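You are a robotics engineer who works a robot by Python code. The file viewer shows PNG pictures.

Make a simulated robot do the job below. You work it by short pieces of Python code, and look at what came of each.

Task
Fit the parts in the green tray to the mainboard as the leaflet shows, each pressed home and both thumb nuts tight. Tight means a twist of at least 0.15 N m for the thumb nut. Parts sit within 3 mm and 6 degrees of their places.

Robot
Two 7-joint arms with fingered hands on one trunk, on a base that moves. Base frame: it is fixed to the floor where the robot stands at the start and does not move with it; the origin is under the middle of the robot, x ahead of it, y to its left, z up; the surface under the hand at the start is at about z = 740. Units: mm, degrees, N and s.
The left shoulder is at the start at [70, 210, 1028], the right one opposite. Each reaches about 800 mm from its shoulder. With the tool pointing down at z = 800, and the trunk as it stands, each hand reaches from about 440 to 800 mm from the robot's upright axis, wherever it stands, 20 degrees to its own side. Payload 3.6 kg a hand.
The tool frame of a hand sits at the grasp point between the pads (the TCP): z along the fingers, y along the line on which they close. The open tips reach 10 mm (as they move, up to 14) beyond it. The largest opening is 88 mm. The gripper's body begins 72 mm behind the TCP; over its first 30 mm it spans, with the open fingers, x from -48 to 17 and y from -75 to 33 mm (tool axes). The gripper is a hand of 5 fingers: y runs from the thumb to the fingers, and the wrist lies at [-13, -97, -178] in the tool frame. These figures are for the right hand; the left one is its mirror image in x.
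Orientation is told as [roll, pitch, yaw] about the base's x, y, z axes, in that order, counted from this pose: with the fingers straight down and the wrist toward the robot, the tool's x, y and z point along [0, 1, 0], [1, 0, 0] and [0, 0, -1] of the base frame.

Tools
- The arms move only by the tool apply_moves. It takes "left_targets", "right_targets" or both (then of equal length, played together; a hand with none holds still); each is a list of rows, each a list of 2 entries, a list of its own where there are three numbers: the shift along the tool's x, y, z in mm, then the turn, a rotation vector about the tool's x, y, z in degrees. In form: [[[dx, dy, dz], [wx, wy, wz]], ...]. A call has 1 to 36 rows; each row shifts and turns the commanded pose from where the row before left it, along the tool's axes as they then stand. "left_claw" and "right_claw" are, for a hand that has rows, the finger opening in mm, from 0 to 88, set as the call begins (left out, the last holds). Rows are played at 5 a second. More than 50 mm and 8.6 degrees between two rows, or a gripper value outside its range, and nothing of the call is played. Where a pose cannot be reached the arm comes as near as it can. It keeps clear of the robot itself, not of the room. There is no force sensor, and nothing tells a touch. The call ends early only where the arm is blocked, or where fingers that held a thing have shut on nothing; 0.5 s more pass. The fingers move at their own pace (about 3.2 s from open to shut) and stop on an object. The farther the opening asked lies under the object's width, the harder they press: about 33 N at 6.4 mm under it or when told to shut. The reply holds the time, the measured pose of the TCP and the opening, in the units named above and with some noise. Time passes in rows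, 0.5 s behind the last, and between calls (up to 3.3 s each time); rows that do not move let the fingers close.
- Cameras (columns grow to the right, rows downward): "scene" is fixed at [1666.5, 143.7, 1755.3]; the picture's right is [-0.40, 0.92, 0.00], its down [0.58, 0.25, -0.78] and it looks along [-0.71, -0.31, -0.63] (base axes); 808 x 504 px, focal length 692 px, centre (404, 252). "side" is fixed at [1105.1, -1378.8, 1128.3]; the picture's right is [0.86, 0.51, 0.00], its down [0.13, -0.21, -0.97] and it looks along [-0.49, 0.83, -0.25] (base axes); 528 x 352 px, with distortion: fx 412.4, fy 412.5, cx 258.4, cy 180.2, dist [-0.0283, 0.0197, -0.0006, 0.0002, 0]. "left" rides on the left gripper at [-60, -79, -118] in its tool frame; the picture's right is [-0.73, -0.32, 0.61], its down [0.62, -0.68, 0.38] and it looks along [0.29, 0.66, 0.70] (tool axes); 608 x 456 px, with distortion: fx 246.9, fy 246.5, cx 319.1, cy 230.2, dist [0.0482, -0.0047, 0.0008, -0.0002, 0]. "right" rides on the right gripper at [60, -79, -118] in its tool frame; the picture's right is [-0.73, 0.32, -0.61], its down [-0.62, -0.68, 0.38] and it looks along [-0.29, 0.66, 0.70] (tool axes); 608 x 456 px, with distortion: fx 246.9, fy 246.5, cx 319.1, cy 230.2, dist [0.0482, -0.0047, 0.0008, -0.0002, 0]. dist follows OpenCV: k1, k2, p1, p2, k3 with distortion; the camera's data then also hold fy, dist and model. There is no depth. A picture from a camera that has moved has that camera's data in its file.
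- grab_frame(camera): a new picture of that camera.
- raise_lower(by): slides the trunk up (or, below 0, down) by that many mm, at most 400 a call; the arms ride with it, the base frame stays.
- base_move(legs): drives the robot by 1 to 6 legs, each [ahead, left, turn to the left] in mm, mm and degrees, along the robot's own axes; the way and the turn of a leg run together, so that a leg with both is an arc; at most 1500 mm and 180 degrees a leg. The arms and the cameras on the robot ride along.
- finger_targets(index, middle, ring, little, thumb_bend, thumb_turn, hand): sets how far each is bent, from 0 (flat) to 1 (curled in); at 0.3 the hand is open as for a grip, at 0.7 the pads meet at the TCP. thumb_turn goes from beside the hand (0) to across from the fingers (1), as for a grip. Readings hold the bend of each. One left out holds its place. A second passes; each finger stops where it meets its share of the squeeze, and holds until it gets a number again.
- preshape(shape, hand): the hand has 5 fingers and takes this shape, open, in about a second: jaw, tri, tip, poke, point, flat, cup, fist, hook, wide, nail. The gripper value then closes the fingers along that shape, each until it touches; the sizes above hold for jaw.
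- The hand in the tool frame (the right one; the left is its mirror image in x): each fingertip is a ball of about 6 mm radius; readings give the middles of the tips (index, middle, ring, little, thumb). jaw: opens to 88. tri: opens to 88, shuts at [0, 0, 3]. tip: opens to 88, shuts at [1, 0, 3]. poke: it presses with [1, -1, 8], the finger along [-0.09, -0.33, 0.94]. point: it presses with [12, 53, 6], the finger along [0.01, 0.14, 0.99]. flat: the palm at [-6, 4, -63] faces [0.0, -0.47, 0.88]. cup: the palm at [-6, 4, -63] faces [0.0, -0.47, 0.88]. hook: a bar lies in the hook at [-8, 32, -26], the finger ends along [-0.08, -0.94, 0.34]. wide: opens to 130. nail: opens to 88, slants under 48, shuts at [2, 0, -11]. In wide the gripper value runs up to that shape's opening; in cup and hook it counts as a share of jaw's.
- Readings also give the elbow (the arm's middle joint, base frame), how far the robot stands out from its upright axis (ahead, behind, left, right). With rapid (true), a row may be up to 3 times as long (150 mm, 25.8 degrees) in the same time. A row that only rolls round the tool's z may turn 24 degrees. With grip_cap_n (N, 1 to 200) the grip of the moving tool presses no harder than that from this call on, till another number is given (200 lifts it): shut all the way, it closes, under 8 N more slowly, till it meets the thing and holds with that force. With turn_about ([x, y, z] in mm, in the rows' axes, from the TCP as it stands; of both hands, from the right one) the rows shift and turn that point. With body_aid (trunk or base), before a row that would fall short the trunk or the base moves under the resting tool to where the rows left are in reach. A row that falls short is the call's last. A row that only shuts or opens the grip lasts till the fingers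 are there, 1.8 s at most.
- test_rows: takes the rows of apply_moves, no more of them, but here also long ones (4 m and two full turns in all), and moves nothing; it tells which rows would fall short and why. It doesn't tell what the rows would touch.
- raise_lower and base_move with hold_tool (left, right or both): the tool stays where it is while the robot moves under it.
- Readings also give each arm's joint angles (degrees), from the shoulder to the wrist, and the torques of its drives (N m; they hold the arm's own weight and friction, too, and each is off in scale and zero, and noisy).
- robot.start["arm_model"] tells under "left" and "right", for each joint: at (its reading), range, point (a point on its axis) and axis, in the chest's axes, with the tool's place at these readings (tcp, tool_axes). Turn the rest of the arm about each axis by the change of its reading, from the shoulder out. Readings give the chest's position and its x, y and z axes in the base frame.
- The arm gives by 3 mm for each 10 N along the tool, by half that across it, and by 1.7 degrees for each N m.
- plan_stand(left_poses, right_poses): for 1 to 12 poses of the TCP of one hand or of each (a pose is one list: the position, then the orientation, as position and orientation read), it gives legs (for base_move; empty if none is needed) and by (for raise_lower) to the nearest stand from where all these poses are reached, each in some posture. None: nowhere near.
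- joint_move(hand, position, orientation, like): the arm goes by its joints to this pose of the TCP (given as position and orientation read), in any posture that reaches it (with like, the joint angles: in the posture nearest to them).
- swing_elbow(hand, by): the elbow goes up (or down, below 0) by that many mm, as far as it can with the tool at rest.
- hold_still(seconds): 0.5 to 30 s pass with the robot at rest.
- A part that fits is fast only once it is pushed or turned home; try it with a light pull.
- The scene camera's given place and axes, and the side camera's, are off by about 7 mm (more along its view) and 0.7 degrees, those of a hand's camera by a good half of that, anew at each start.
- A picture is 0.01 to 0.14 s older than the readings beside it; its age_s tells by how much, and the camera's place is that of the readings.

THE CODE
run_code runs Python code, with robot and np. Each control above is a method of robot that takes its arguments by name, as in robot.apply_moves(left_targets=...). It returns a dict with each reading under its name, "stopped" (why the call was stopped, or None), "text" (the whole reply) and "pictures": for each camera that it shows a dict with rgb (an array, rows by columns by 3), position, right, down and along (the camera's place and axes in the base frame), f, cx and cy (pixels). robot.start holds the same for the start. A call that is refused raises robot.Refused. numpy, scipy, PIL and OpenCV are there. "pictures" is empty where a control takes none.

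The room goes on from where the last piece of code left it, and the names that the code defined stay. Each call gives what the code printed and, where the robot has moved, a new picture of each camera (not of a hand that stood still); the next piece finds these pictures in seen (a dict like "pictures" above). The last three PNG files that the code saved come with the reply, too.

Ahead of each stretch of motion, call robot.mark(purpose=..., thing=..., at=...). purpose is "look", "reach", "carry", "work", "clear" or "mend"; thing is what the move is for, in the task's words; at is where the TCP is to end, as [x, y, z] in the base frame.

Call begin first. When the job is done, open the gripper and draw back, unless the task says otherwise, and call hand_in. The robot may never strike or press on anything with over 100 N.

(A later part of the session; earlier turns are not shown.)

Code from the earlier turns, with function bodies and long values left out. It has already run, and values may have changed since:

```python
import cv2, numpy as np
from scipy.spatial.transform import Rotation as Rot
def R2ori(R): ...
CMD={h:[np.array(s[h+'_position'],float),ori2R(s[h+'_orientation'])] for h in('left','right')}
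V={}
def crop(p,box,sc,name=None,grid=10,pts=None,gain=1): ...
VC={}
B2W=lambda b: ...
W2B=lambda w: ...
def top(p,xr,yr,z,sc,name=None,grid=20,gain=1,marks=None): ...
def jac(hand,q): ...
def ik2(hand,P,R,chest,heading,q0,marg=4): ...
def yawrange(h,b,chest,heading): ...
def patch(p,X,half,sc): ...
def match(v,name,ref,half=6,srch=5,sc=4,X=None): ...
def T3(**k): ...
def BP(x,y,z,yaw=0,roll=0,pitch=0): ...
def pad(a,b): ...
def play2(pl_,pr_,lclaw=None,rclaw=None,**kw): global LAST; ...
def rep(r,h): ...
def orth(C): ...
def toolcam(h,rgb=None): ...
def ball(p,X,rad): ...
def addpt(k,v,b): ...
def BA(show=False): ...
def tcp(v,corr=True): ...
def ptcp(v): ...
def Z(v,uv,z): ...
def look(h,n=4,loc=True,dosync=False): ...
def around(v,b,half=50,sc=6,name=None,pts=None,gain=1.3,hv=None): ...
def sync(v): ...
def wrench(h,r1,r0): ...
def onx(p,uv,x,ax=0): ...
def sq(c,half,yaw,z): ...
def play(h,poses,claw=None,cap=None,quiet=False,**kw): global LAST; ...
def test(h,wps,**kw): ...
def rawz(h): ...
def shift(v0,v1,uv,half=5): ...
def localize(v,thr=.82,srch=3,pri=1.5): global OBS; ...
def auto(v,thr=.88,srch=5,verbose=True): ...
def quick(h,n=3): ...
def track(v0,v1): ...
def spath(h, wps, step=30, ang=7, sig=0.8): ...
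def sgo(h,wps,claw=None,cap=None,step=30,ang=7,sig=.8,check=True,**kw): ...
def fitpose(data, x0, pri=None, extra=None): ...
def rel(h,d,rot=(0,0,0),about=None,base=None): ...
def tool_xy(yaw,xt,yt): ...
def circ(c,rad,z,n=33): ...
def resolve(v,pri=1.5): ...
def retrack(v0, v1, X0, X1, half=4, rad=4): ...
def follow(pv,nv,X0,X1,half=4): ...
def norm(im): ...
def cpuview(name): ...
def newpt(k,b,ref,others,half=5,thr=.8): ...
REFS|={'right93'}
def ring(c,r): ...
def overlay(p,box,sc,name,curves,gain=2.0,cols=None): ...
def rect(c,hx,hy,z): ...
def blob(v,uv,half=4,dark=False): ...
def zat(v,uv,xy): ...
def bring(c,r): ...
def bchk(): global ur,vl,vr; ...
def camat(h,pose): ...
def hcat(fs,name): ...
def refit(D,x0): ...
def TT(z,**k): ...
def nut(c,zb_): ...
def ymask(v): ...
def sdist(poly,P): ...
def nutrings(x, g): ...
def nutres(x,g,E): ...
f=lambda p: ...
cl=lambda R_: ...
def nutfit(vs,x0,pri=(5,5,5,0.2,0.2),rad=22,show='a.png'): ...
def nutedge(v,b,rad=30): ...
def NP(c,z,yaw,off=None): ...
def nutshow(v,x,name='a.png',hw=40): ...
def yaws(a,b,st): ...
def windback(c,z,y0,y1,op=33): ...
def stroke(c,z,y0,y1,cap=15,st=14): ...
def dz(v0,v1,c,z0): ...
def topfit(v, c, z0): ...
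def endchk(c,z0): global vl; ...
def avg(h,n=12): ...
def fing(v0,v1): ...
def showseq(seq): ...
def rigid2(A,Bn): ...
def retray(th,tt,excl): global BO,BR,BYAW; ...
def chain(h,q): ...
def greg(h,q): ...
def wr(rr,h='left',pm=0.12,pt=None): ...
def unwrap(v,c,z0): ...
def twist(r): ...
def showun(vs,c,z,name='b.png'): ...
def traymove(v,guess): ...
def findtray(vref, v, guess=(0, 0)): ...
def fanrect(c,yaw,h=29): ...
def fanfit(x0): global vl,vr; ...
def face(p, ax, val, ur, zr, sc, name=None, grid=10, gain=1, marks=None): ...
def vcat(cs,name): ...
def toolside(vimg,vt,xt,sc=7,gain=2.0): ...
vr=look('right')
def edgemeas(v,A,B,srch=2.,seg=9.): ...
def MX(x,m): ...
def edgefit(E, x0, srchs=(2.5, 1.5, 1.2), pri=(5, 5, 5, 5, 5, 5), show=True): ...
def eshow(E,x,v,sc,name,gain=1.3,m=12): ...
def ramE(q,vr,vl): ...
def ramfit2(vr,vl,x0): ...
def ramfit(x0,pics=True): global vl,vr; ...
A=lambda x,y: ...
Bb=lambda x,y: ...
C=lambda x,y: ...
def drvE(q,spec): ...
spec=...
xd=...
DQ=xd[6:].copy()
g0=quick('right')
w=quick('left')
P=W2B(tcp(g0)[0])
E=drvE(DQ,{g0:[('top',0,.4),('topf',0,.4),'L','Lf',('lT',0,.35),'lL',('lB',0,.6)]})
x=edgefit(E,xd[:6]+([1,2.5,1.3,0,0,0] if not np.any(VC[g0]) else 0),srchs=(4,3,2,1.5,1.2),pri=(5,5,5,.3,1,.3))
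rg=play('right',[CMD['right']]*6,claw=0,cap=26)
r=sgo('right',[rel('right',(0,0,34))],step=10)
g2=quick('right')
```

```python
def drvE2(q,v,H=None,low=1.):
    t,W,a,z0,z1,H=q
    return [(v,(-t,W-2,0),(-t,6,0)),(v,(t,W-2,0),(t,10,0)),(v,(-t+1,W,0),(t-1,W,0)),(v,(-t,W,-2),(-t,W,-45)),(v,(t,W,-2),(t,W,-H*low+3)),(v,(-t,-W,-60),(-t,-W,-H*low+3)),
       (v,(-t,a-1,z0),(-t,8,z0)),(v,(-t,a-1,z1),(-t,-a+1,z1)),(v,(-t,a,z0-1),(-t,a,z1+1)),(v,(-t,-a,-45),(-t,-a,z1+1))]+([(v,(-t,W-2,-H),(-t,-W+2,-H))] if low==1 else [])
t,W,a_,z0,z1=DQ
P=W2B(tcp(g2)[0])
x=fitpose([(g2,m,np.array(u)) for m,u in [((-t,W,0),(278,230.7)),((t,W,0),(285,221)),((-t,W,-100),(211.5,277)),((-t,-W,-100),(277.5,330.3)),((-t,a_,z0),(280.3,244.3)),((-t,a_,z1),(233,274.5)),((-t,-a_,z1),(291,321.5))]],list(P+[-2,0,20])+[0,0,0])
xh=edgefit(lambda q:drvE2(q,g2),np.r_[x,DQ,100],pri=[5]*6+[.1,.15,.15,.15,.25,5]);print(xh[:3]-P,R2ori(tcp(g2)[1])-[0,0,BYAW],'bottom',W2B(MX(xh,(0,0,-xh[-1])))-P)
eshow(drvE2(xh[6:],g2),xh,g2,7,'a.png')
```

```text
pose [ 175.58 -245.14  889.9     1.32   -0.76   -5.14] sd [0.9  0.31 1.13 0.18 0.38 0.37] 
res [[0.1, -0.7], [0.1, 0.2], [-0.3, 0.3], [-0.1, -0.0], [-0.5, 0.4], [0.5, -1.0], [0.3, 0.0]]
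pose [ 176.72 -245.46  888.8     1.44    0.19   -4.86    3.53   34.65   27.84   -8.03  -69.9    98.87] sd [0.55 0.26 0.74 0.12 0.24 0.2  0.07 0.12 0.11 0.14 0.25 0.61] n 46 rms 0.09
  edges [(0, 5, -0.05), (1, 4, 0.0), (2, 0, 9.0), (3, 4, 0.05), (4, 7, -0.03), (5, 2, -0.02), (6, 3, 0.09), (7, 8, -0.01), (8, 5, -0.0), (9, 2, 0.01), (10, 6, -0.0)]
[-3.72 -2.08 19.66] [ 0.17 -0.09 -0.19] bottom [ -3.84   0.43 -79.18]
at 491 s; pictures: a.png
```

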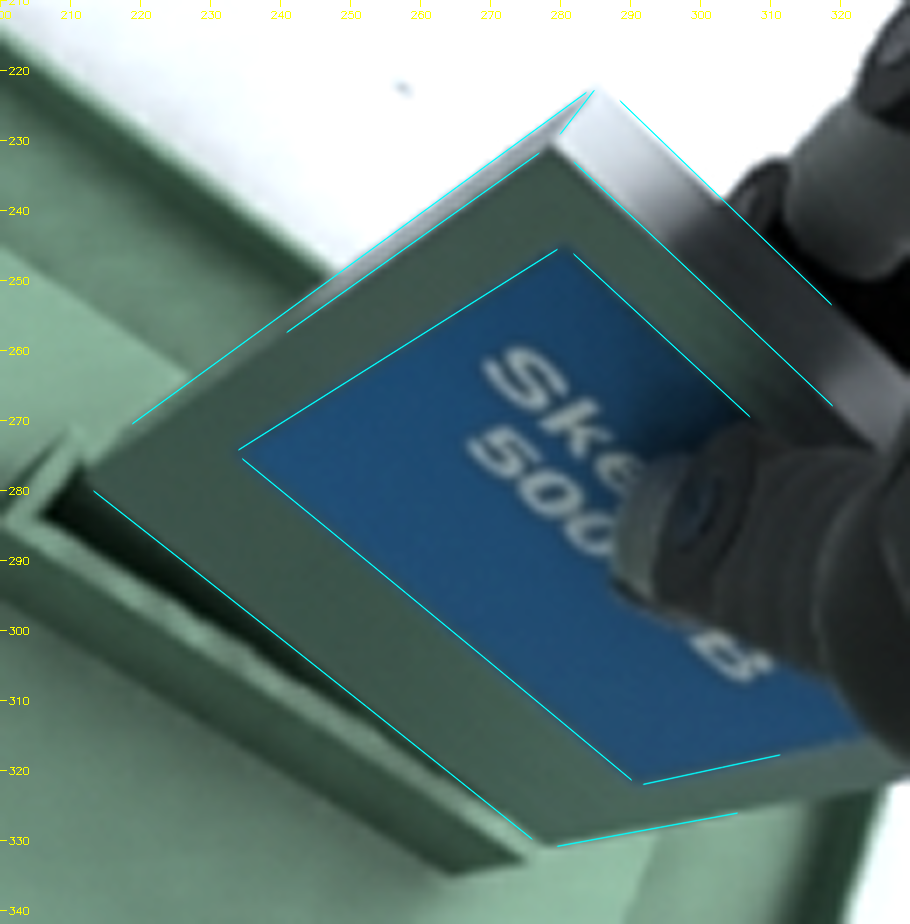

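```python
DQ2=xh[6:].copy();HD=DQ2[-1]
def OP(x): return B2W(np.array(x[:3],float)),BR@Rot.from_euler('xyz',x[3:6],degrees=True).as_matrix()
def want(x,xt,T):
    # hand pose that takes the part from pose x (hand at T) to pose xt
    (p,R),(pt,Rt)=OP(x),OP(xt);dR=Rt@R.T
    return (pt+dR@(T[0]-p),dR@T[1])
def drvfit(x0,low=1.):
    global vr
    vr=quick('right');localize(vr,srch=7,pri=3)
    E=drvE2(DQ2,vr,low=low);x=edgefit(E,x0[:6],srchs=(4,3,2,1.5,1.2),show=False)
    print('bottom ends',W2B(MX(x,(0,34.7,-HD))).round(2),W2B(MX(x,(0,-34.7,-HD))).round(2),'top-tcp',(x[:3]-W2B(tcp(vr)[0])).round(2),'tcp-cmd',((tcp(vr)[0]-CMD['right'][0])@BR).round(2))
    eshow(E,x,vr,7,'a.png',gain=1.6,m=22);return x
def carried(x,v0,v1):
    (p,R),(P0,R0),(P1,R1)=OP(x),tcp(v0),tcp(v1);dR=R1@R0.T
    return np.r_[W2B(P1+dR@(p-P0)),Rot.from_matrix(BR.T@dR@R).as_euler('xyz',degrees=True)]
H_=want(xh,[77.85+.3,.25+.5,786+HD,0,0,0],tcp(g2))
rfree=sgo('right',[rel('right',(-8,8,26)),rel('right',(0,-10,28),base=H_),rel('right',(0,0,22),base=H_),H_],step=26)
v=quick('right');localize(v,srch=7,pri=3)
xd=drvfit(carried(xh,g2,v))
w=quick('left');localize(w,srch=7,pri=3);around(w,(78,0,830),90,5,'b.png',gain=1.4);
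```

```text
right t 494.7 stop None B [ 81.74   4.04 865.  ] ori [-1.2   0.    4.61] gap 1.9 | cmd [ 81.75   2.64 865.17] [-1.28 -0.16  4.67]
   q [102.9, 0.7, -113.6, 85.9, 65.1, -64.2, 90.6] tau [14.09, 1.43, 4.93, -0.72, -0.44, 0.11, 0.12] chest [122.8, 4.8, 1089.0] 
   tips [[7.4, 3.9, 3.4], [-7.0, 3.8, 3.1], [-21.2, -4.6, -55.1], [-31.2, -3.3, -59.3], [-1.4, -8.4, 2.6]]
right280 n 17 rms 0.28 corr [ 0.93  2.27  0.31 -0.02  0.01  0.05]
right281 n 17 rms 0.28 corr [ 0.93  2.27  0.3  -0.02  0.01  0.05]
pose [ 78.2   -1.25 885.62   1.85   0.99   5.04] sd [0.38 0.13 0.53 0.1  0.14 0.2 ] n 51 rms 0.16
bottom ends [ 73.19  36.33 787.93] [ 79.24 -32.77 785.69] top-tcp [-3.55 -2.3  20.16] tcp-cmd [ 0.   -1.59  0.29]
left282 n 13 rms 0.37 corr [-0.15 -2.57 -0.22  0.04 -0.08  0.03]
left282 box (np.float64(140.0), np.float64(106.0)) scale 5
at 495 s; pictures: scene, right, side, a.png, b.png
```

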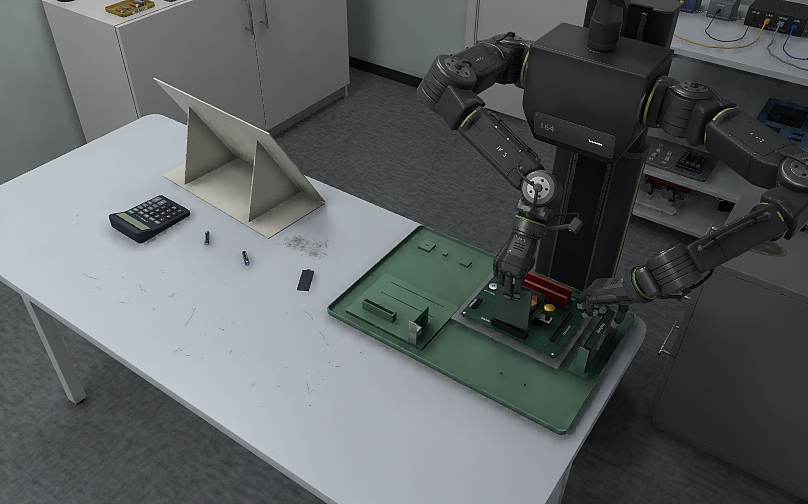

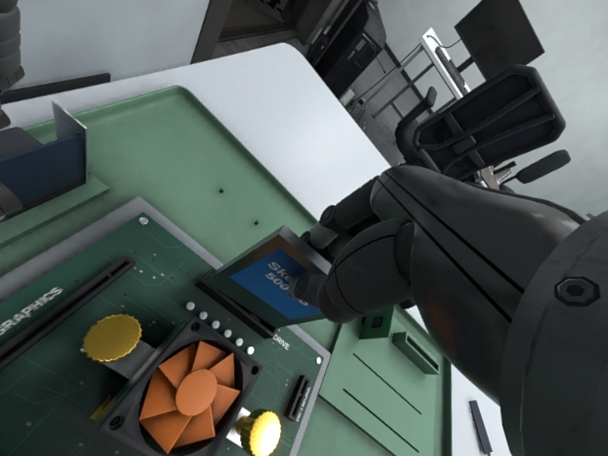

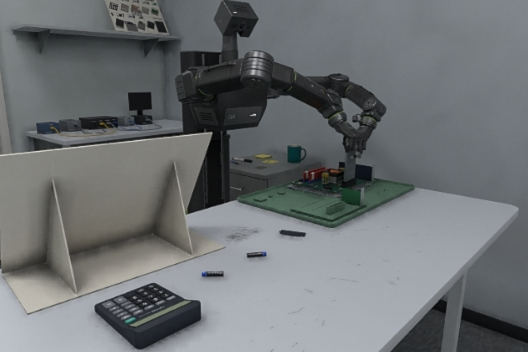

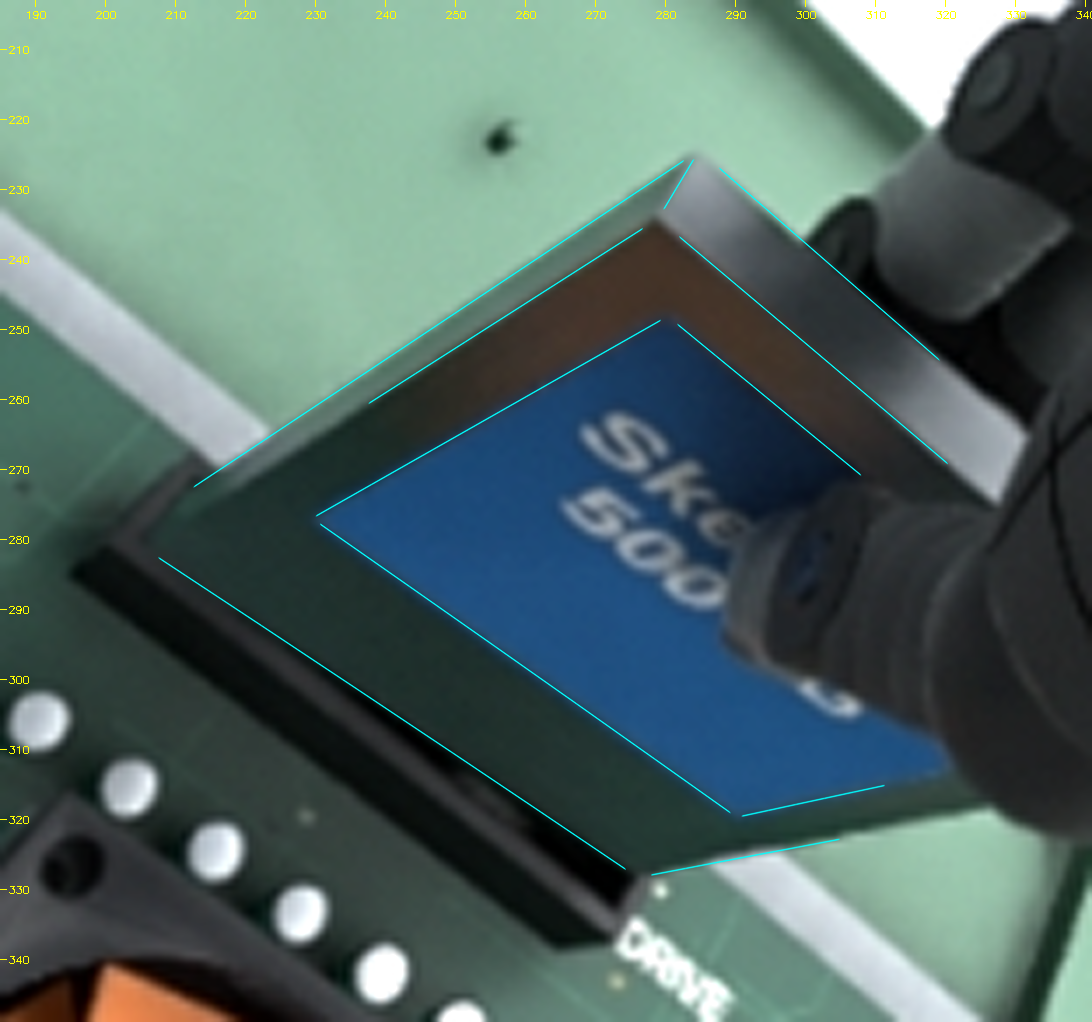

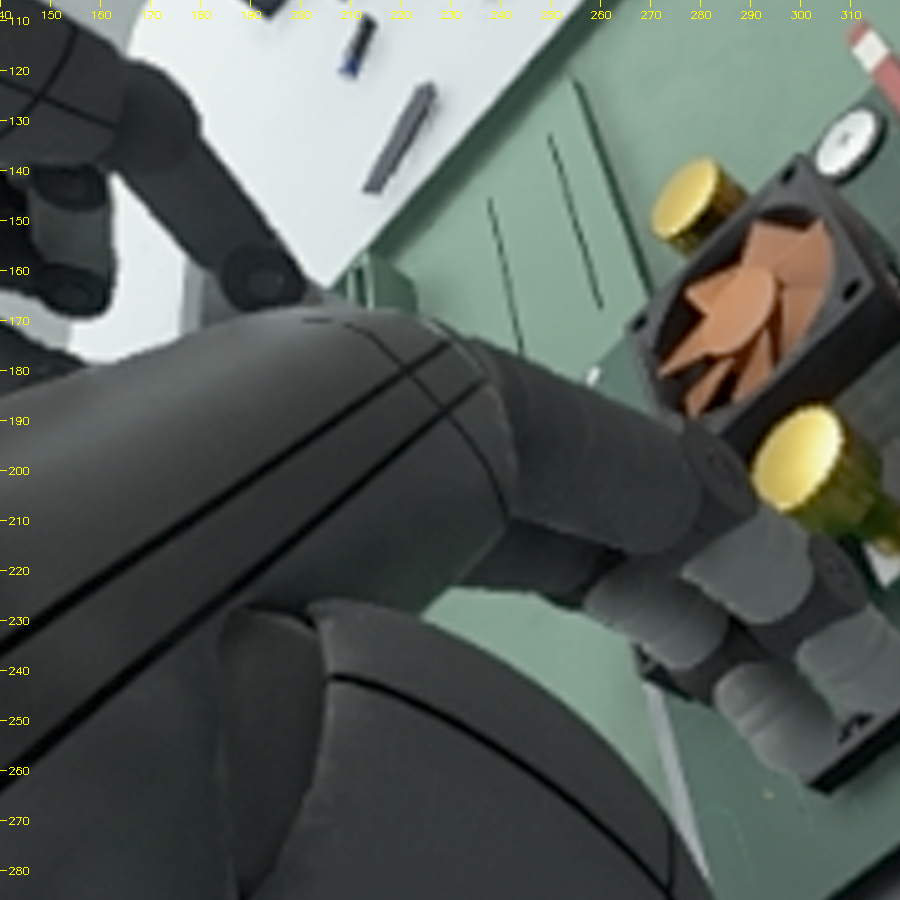

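```python
def corr(h,x,xt,v):
    T=tcp(v);P,R=want(x,xt,T);return (CMD[h][0]+P-T[0],R@T[1].T@CMD[h][1])
REFS.add(vr)
v0=vr
rfree=sgo('right',[corr('right',xd,[77.85,.25,782+HD,0,0,0],vr)],step=4,ang=2.5)
xd=drvfit([77.85,.25,782+HD,0,0,0])
```

```text
right t 495.9 stop None B [ 82.8    3.86 861.3 ] ori [-3.5  -1.2  -0.39] gap 1.9 | cmd [ 81.93   3.17 860.44] [-3.13 -1.16 -0.34]
   q [101.3, -2.0, -113.0, 83.4, 63.7, -69.9, 94.0] tau [14.02, 0.65, 5.28, -1.04, -0.42, -0.1, 0.13] chest [122.9, 4.9, 1089.0] 
   tips [[7.4, 3.9, 3.4], [-7.0, 3.8, 3.1], [-21.2, -4.6, -55.1], [-31.2, -3.3, -59.3], [-1.4, -8.4, 2.6]]
right283 n 14 rms 0.15 corr [ 0.96  1.29  1.43 -0.03  0.1   0.03]
pose [ 80.05   0.59 879.03   0.12   2.05  -0.09] sd [0.44 0.2  0.6  0.11 0.15 0.21] n 46 rms 0.22
bottom ends [ 76.58  35.5  780.29] [ 76.46 -33.9  780.15] top-tcp [-2.64 -1.43 18.62] tcp-cmd [ 0.75 -1.15 -0.04]
at 496 s; pictures: scene, right, side, a.png
```

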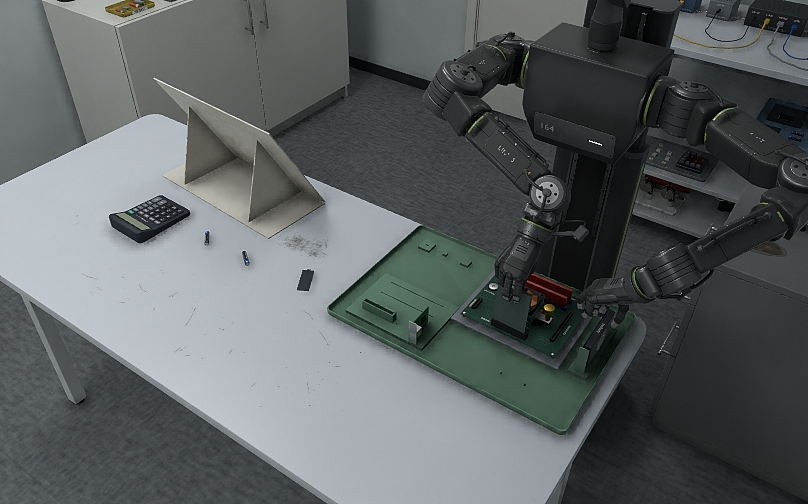

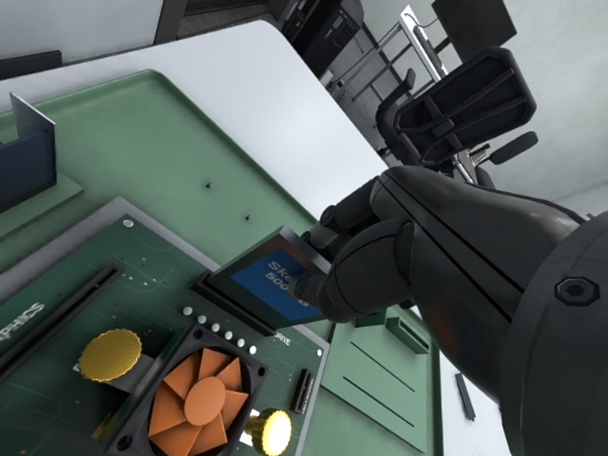

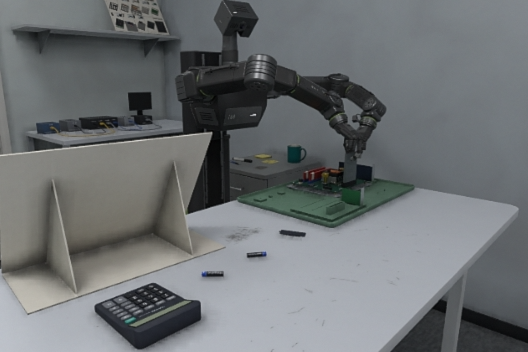

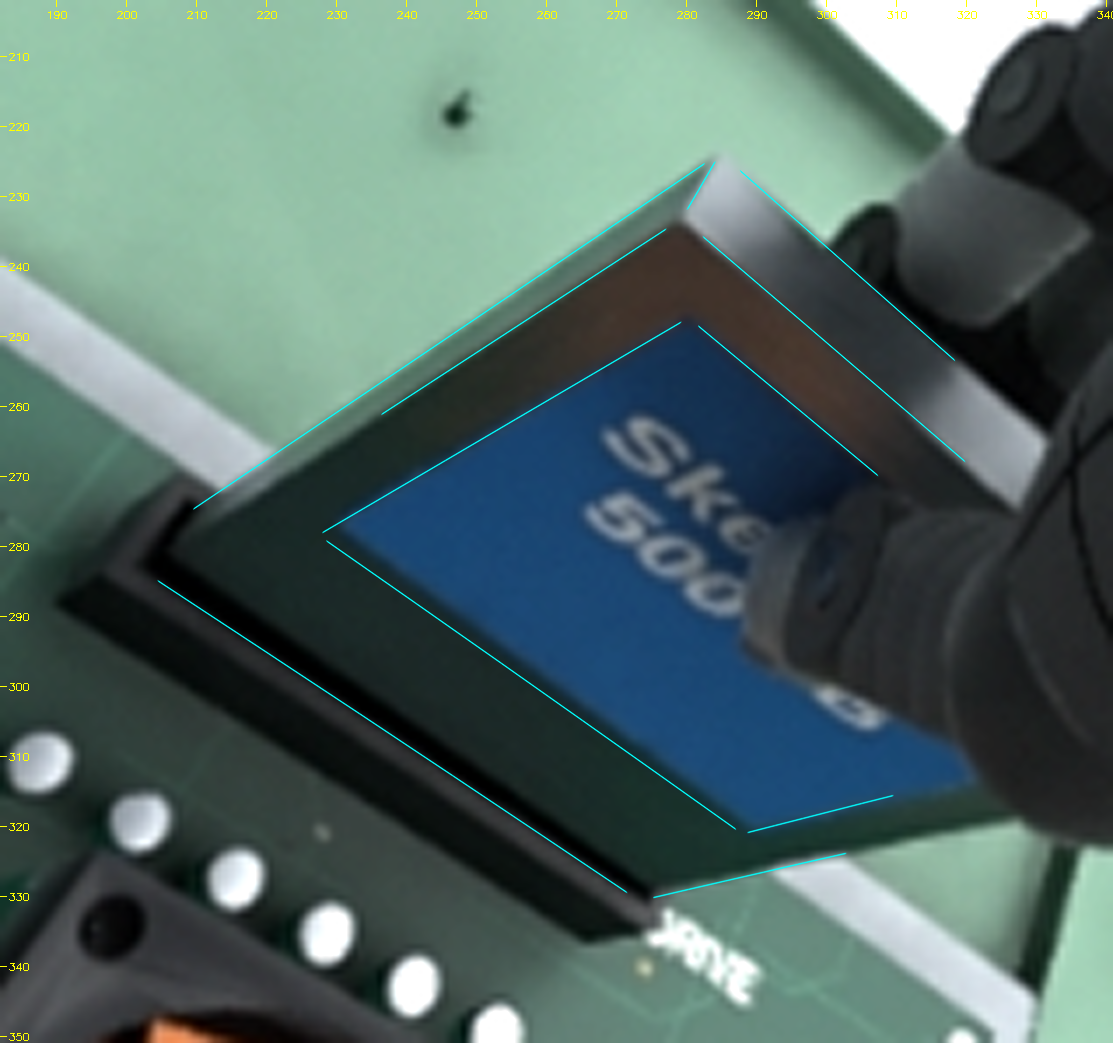

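```python
def drvfit(x0,low=1.,v0=None):
    global vr
    vr=quick('right');localize(vr,srch=7,pri=3)
    if v0: x0=carried(x0,v0,vr)
    E=drvE2(DQ2,vr,low=low);x=edgefit(E[:10],x0[:6],srchs=(4,3,2,1.5),show=False);x=edgefit(E,x,srchs=(1.,.8),show=True)
    print('bottom ends',W2B(MX(x,(0,34.7,-HD))).round(2),W2B(MX(x,(0,-34.7,-HD))).round(2),'top-tcp',(x[:3]-W2B(tcp(vr)[0])).round(2),'tcp-cmd',((tcp(vr)[0]-CMD['right'][0])@BR).round(2))
    eshow(E,x,vr,7,'a.png',gain=1.8,m=22);return x
xd=drvfit([78.3,.5,782+HD,0,0,0])
Es=[(vr,(-6.75,36,0),(-6.75,-36,0)),(vr,(-6.75,36,-15.5),(-6.75,-36,-15.5)),(vr,(-5,38.15,0),(5,38.15,0))]
edgefit(Es,[77.85,.25,779,0,0,0],srchs=(1.2,1),pri=(3,3,.01,.01,.01,1))
top(vr,(55,100),(-50,50),779,12,'b.png',gain=2.2,grid=10,marks=[[(71.1,38.4),(84.6,38.4),(84.6,-37.9),(71.1,-37.9),(71.1,38.4)]]);
```

```text
right284 n 14 rms 0.15 corr [ 0.96  1.3   1.43 -0.03  0.1   0.03]
pose [ 78.92   0.78 880.17  -0.54   0.29  -1.13] sd [0.41 0.18 0.55 0.1  0.17 0.21] n 45 rms 0.1
pose [ 78.77   0.84 880.36  -0.57   0.19  -1.14] sd [0.36 0.16 0.48 0.09 0.13 0.16] n 53 rms 0.1
  edges [(0, 5, -0.01), (1, 4, -0.01), (2, 1, 0.02), (3, 5, 0.01), (4, 9, 0.02), (5, 3, -0.16), (6, 3, 0.1), (7, 7, -0.1), (8, 6, -0.05), (9, 2, 0.23), (10, 8, 0.05)]
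bottom ends [ 79.12  34.55 781.14] [ 77.74 -34.83 781.84] top-tcp [-3.92 -1.18 19.96] tcp-cmd [ 0.76 -1.15 -0.04]
pose [ 77.84  -0.06 779.     0.    -0.    -0.02] sd [0.05 0.22 0.01 0.01 0.01 0.15] n 19 rms 0.04
  edges [(0, 9, -0.01), (1, 9, 0.01), (2, 1, -0.0)]
at 496 s; pictures: a.png, b.png
```

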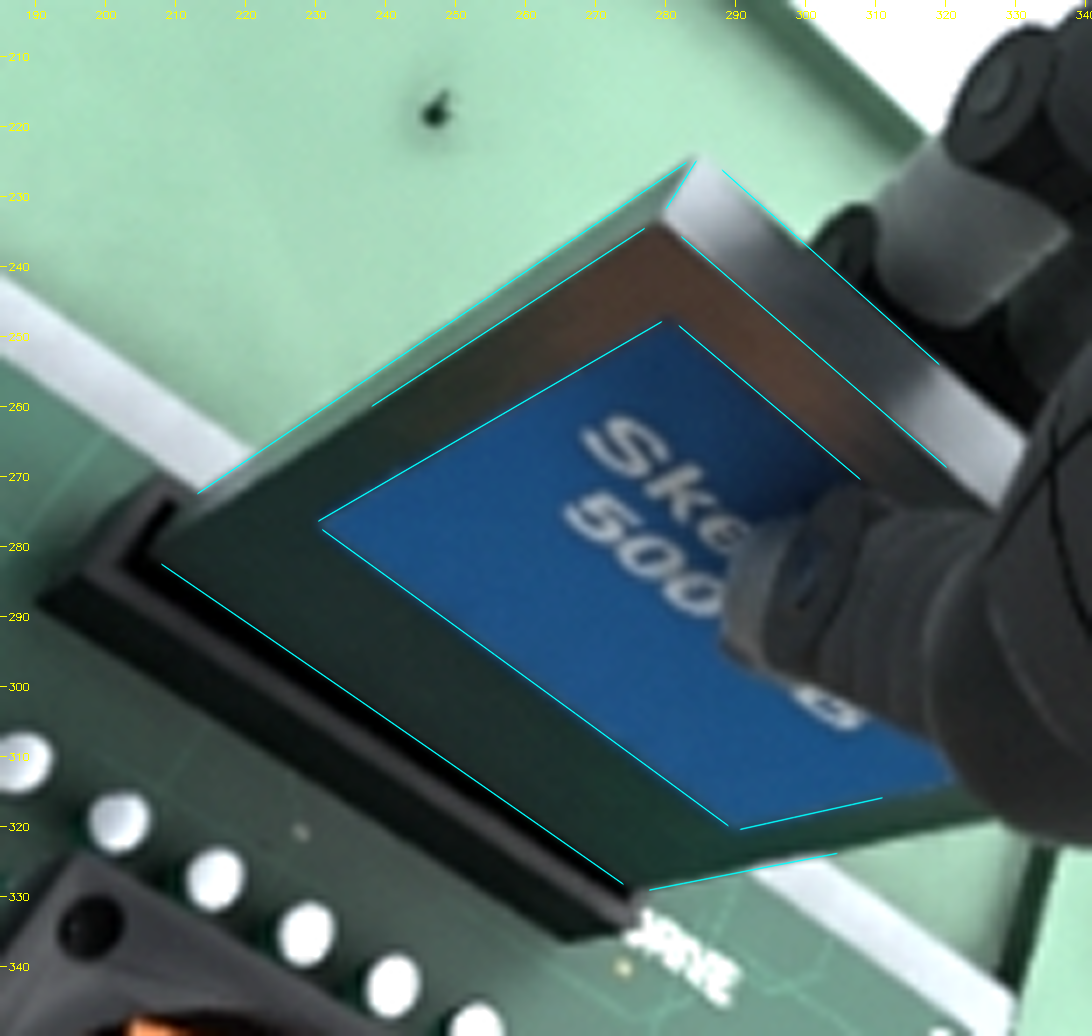

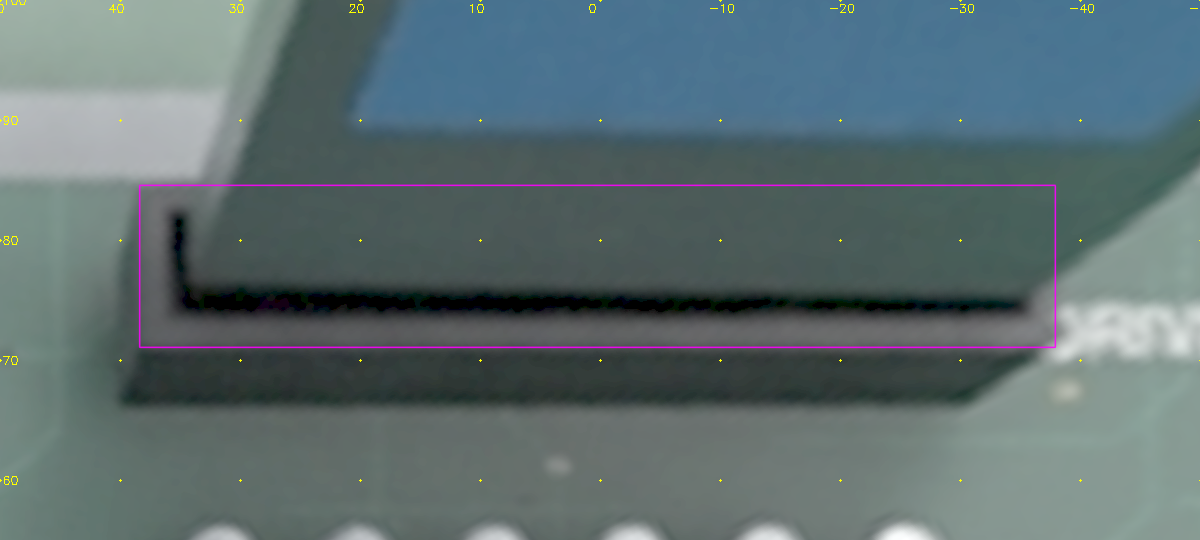

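```python
v0=vr
pa=corr('right',xd,[77.85,.15,781+HD,0,0,0],vr)
r=play('right',[pa,rel('right',(0,0,-1),base=pa),rel('right',(0,0,-2.5),base=pa),rel('right',(0,0,-4.2),base=pa),rel('right',(0,0,-5.5),base=pa)])
wrench('right',r,rfree)
xd=drvfit(xd,low=.96,v0=v0)
```

```text
right t 497.4 stop None B [ 81.07   4.3  855.3 ] ori [-2.7  -1.2   0.61] gap 1.8 | cmd [ 81.05   2.76 854.48] [-2.56 -1.36  0.79]
   q [100.7, -1.4, -113.2, 84.3, 62.5, -68.8, 94.3] tau [13.97, 0.66, 4.93, -0.97, -0.46, 0.05, 0.08] chest [122.8, 4.9, 1089.0] 
   tips [[7.8, 5.4, 2.4], [-8.6, 4.7, 2.6], [-21.2, -4.6, -55.1], [-31.2, -3.3, -59.3], [-1.4, -8.4, 2.6]]
wrench on tool (tool axes) [ 0.67 -0.2  -0.91  0.07 -0.22  0.2 ] | vertical only: F -1.0 at x,y -48.7 -142.2
right285 n 14 rms 0.17 corr [ 0.56  1.31  2.06  0.03  0.05 -0.  ]
pose [ 77.35   0.75 874.6   -0.05   0.04  -0.29] sd [0.41 0.17 0.55 0.1  0.18 0.21] n 44 rms 0.1
pose [ 77.35   0.75 874.6   -0.05   0.04  -0.29] sd [0.41 0.17 0.55 0.1  0.17 0.21] n 44 rms 0.1
  edges [(0, 5, -0.0), (1, 4, -0.03), (2, 1, 0.05), (3, 5, -0.01), (4, 9, 0.01), (5, 2, -0.19), (6, 3, 0.07), (7, 7, -0.01), (8, 6, -0.01), (9, 2, 0.19)]
bottom ends [ 77.45  35.36 775.69] [ 77.11 -34.04 775.76] top-tcp [-3.97 -1.42 19.95] tcp-cmd [ 0.26 -0.59  0.17]
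at 497 s; pictures: scene, right, side, a.png
```

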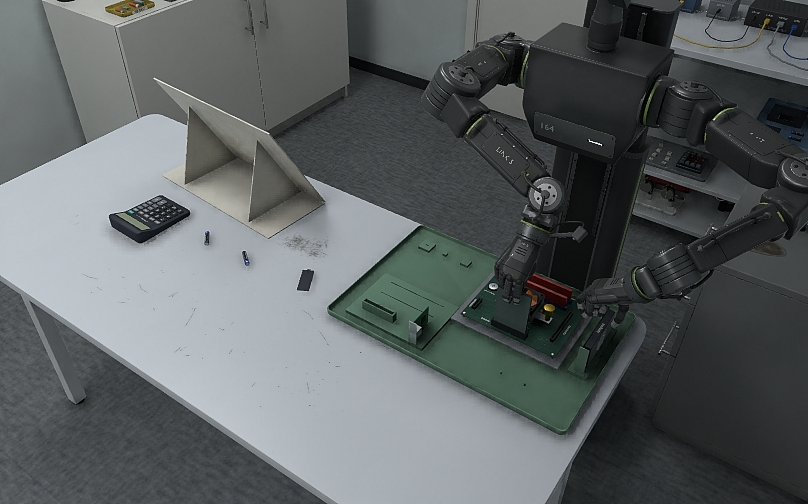

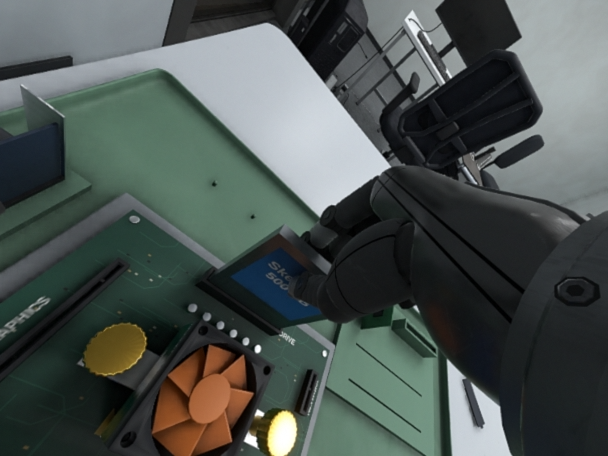

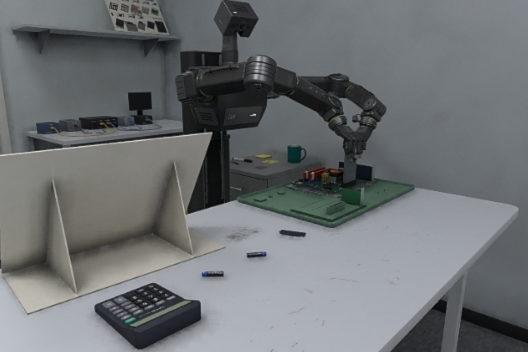

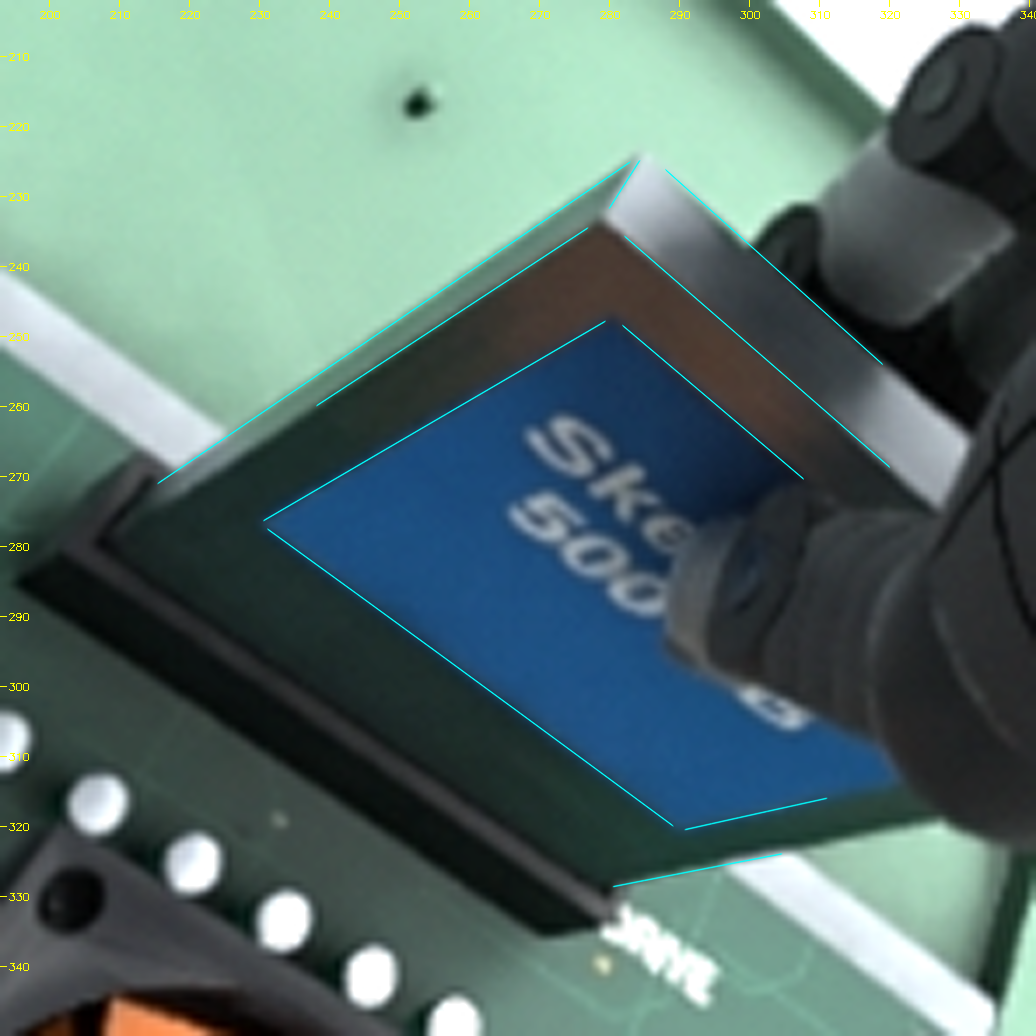

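```python
robot.mark(purpose='work',thing='drive',at=B2W(np.array([81.3,2,842])).tolist())
v0=vr;rfree=r
r=play('right',[rel('right',(.2,-.2,-z)) for z in (1.5,4,6.5,9,11.5,13.5,15)])
wrench('right',r,rfree)
xd=drvfit(xd,low=.85,v0=v0)
```

```text
right t 499.0 stop None B [ 82.23   4.14 845.  ] ori [-2.6  -1.3   0.81] gap 1.9 | cmd [ 81.25   2.56 839.48] [-2.56 -1.36  0.79]
   q [99.2, -1.6, -113.8, 83.5, 61.1, -68.1, 94.8] tau [10.11, 0.97, 2.31, -0.73, 0.08, -0.05, 0.0] chest [121.9, 6.1, 1089.3] 
   tips [[5.9, 3.9, 2.3], [-6.7, 4.2, 1.9], [-21.2, -4.6, -55.1], [-31.2, -3.3, -59.3], [-1.4, -8.4, 2.6]]
wrench on tool (tool axes) [-0.44 -1.89 -8.61 -0.11  0.14 -0.04] | vertical only: F -8.2 at x,y 6.4 -23.2
right286 n 14 rms 0.17 corr [0.71 2.56 0.24 0.   0.04 0.01]
pose [ 76.86   0.58 864.51  -0.01  -0.19  -0.46] sd [0.4  0.17 0.53 0.11 0.17 0.21] n 43 rms 0.09
pose [ 76.85   0.59 864.52  -0.01  -0.19  -0.46] sd [0.4  0.17 0.53 0.11 0.17 0.21] n 43 rms 0.09
  edges [(0, 5, -0.06), (1, 4, -0.01), (2, 1, 0.05), (3, 5, 0.01), (4, 8, 0.0), (5, 1, -0.23), (6, 3, 0.15), (7, 8, -0.01), (8, 6, -0.01), (9, 2, 0.12)]
bottom ends [ 77.45  35.27 765.65] [ 76.9  -34.13 765.65] top-tcp [-4.6  -1.74 20.79] tcp-cmd [ 0.19 -0.23  4.26]
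at 499 s; pictures: scene, right, side, a.png
```

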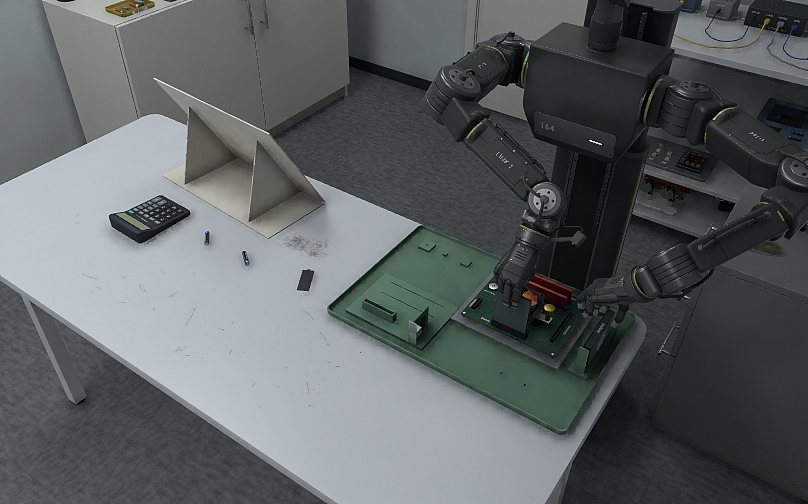

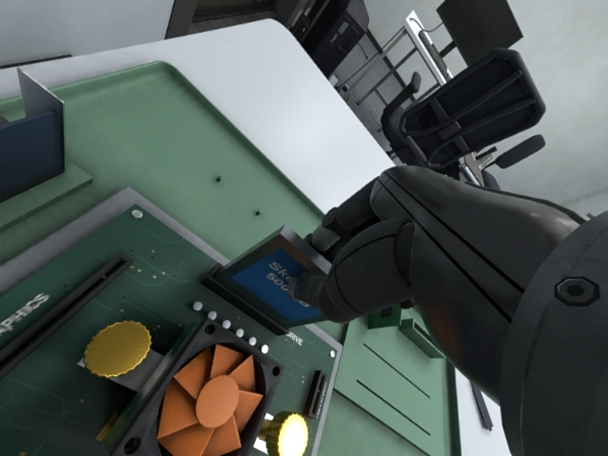

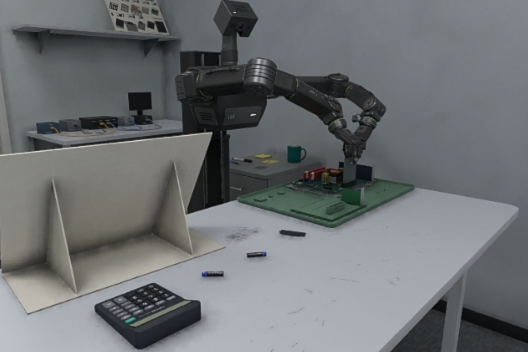

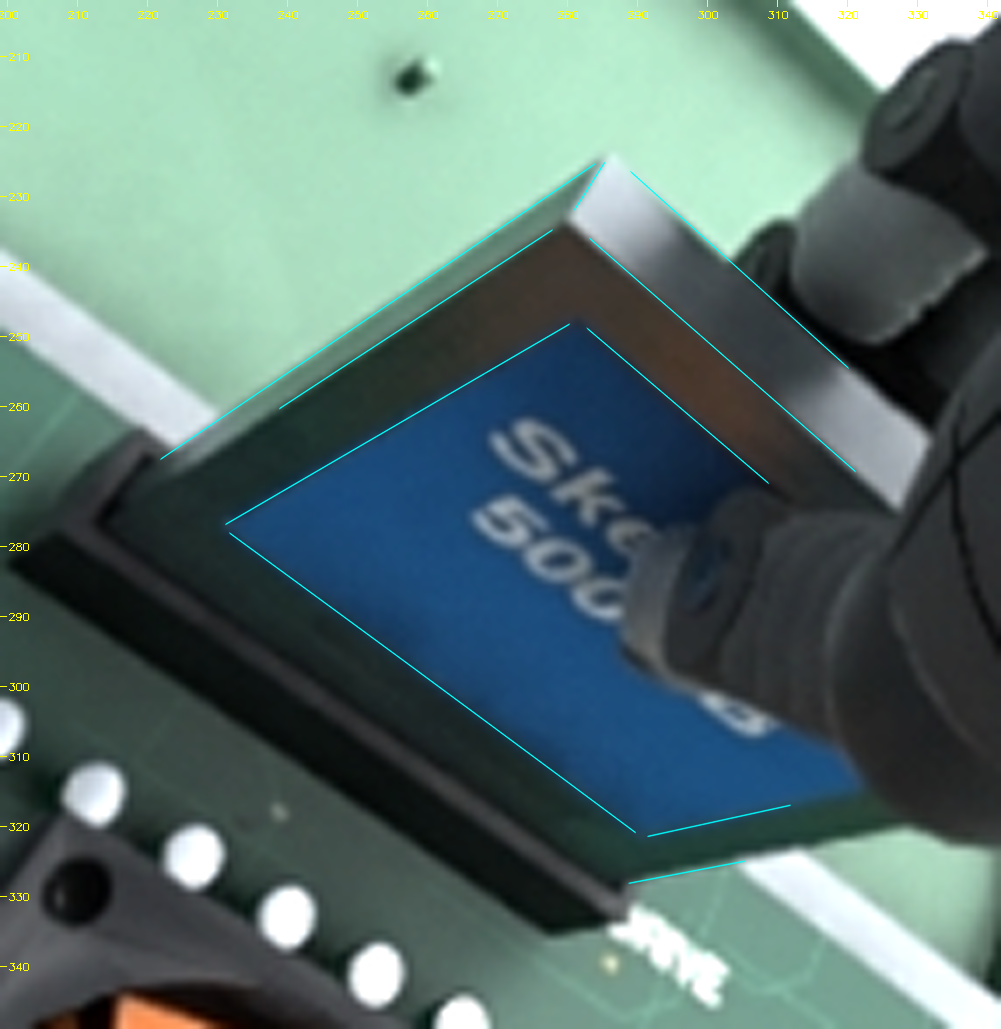

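```python
v0=vr
r=play('right',[rel('right',(.4*z/10,0,-z)) for z in (2,4.5,7,9,10)])
wrench('right',r,rfree)
xd=drvfit(xd+[0,0,-1,0,0,0],low=.85)
```

```text
right t 500.2 stop None B [ 81.4   5.6 842.2] ori [-2.4  -1.7   0.51] gap 1.9 | cmd [ 81.65   2.56 829.48] [-2.56 -1.36  0.79]
   q [97.3, -1.2, -112.2, 82.9, 59.0, -69.1, 94.1] tau [2.85, 0.09, -1.4, 0.74, 1.36, 0.38, 0.07] chest [118.0, 4.9, 1088.8] 
   tips [[6.6, 4.2, 2.1], [-7.9, 2.4, 1.0], [-21.2, -4.6, -55.1], [-31.2, -3.3, -59.3], [-0.5, -10.3, 1.5]]
wrench on tool (tool axes) [ -2.27  -1.32 -23.37   0.06  -0.04  -0.08] | vertical only: F -22.7 at x,y -17.0 -11.2
right287 n 14 rms 0.21 corr [0.5  1.61 0.88 0.01 0.09 0.  ]
pose [ 77.13   0.54 864.23  -0.01  -0.06  -0.45] sd [0.44 0.17 0.56 0.11 0.19 0.21] n 43 rms 0.12
pose [ 77.12   0.55 864.24  -0.01  -0.06  -0.45] sd [0.44 0.17 0.55 0.11 0.18 0.21] n 43 rms 0.11
  edges [(0, 5, 0.03), (1, 4, -0.14), (2, 1, -0.0), (3, 5, 0.0), (4, 8, -0.03), (5, 1, -0.27), (6, 3, 0.13), (7, 8, 0.01), (8, 6, 0.01), (9, 2, 0.23)]
bottom ends [ 77.5   35.23 765.36] [ 76.96 -34.17 765.37] top-tcp [-4.79 -1.7  22.89] tcp-cmd [ 0.26 -0.32 11.87]
at 500 s; pictures: scene, side, a.png
```

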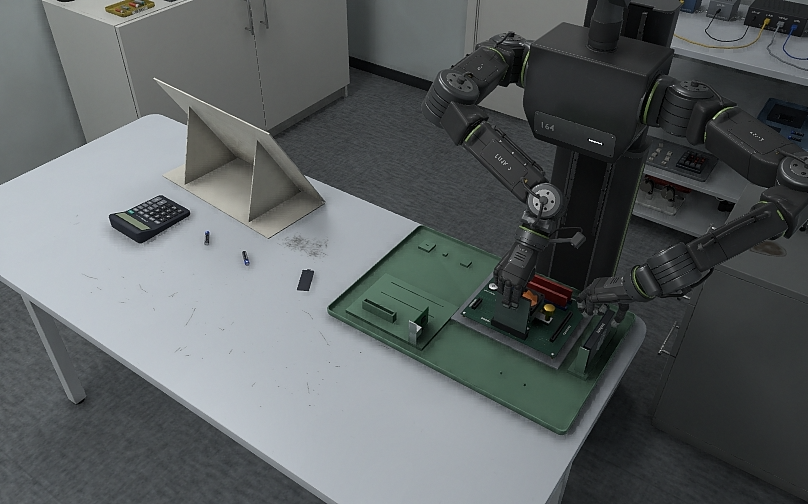

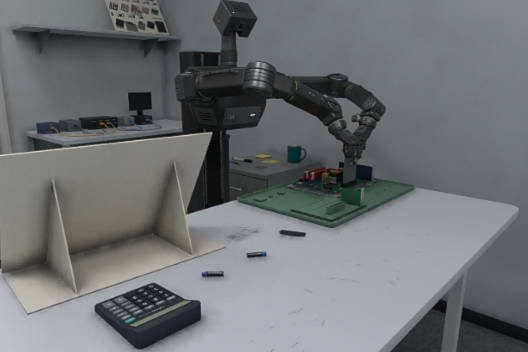

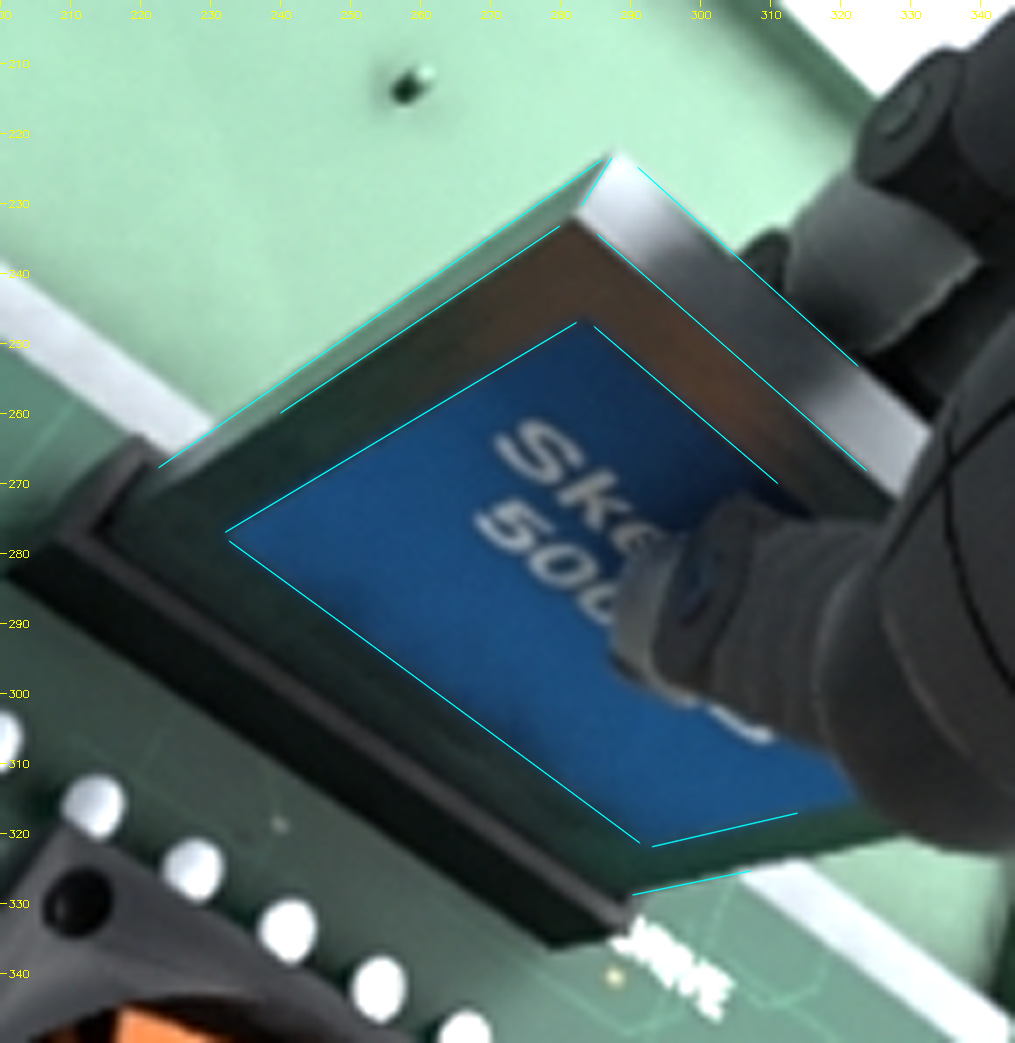

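```python
v0=vr
r=play('right',[rel('right',(0,0,z)) for z in (-2,-3,0,5,10,13.5,15.5)])
wrench('right',r,rfree)
xd=drvfit(xd,low=.85)
```

```text
right t 502.2 stop None B [ 81.19   4.23 843.7 ] ori [-2.7  -1.5   0.71] gap 1.6 | cmd [ 81.65   2.56 844.98] [-2.56 -1.36  0.79]
   q [97.6, -0.7, -111.7, 84.1, 59.1, -70.0, 94.2] tau [18.51, 1.12, 7.82, -2.01, -1.53, -0.14, 0.17] chest [123.1, 6.9, 1087.6] 
   tips [[5.7, 3.8, 3.6], [-6.9, 3.6, 2.6], [-21.2, -4.6, -55.1], [-31.2, -3.3, -59.3], [-0.5, -10.3, 1.5]]
wrench on tool (tool axes) [ 0.19 -0.16  9.58  0.22  0.11 -0.11] | vertical only: F 9.5 at x,y -9.6 24.4
right288 n 14 rms 0.2 corr [ 0.64  2.44  0.73 -0.    0.11 -0.01]
pose [ 77.     0.54 864.41  -0.01  -0.13  -0.47] sd [0.44 0.17 0.56 0.11 0.18 0.22] n 43 rms 0.11
pose [ 76.99   0.55 864.42  -0.01  -0.13  -0.47] sd [0.43 0.17 0.56 0.11 0.18 0.21] n 43 rms 0.11
  edges [(0, 5, 0.01), (1, 4, -0.1), (2, 1, -0.01), (3, 5, 0.05), (4, 8, -0.03), (5, 1, -0.26), (6, 3, 0.13), (7, 8, 0.0), (8, 6, -0.02), (9, 2, 0.21)]
bottom ends [ 77.5   35.23 765.54] [ 76.93 -34.17 765.54] top-tcp [-4.69 -1.36 22.41] tcp-cmd [ 0.03 -0.65 -2.97]
at 502 s; pictures: scene, side, a.png
```

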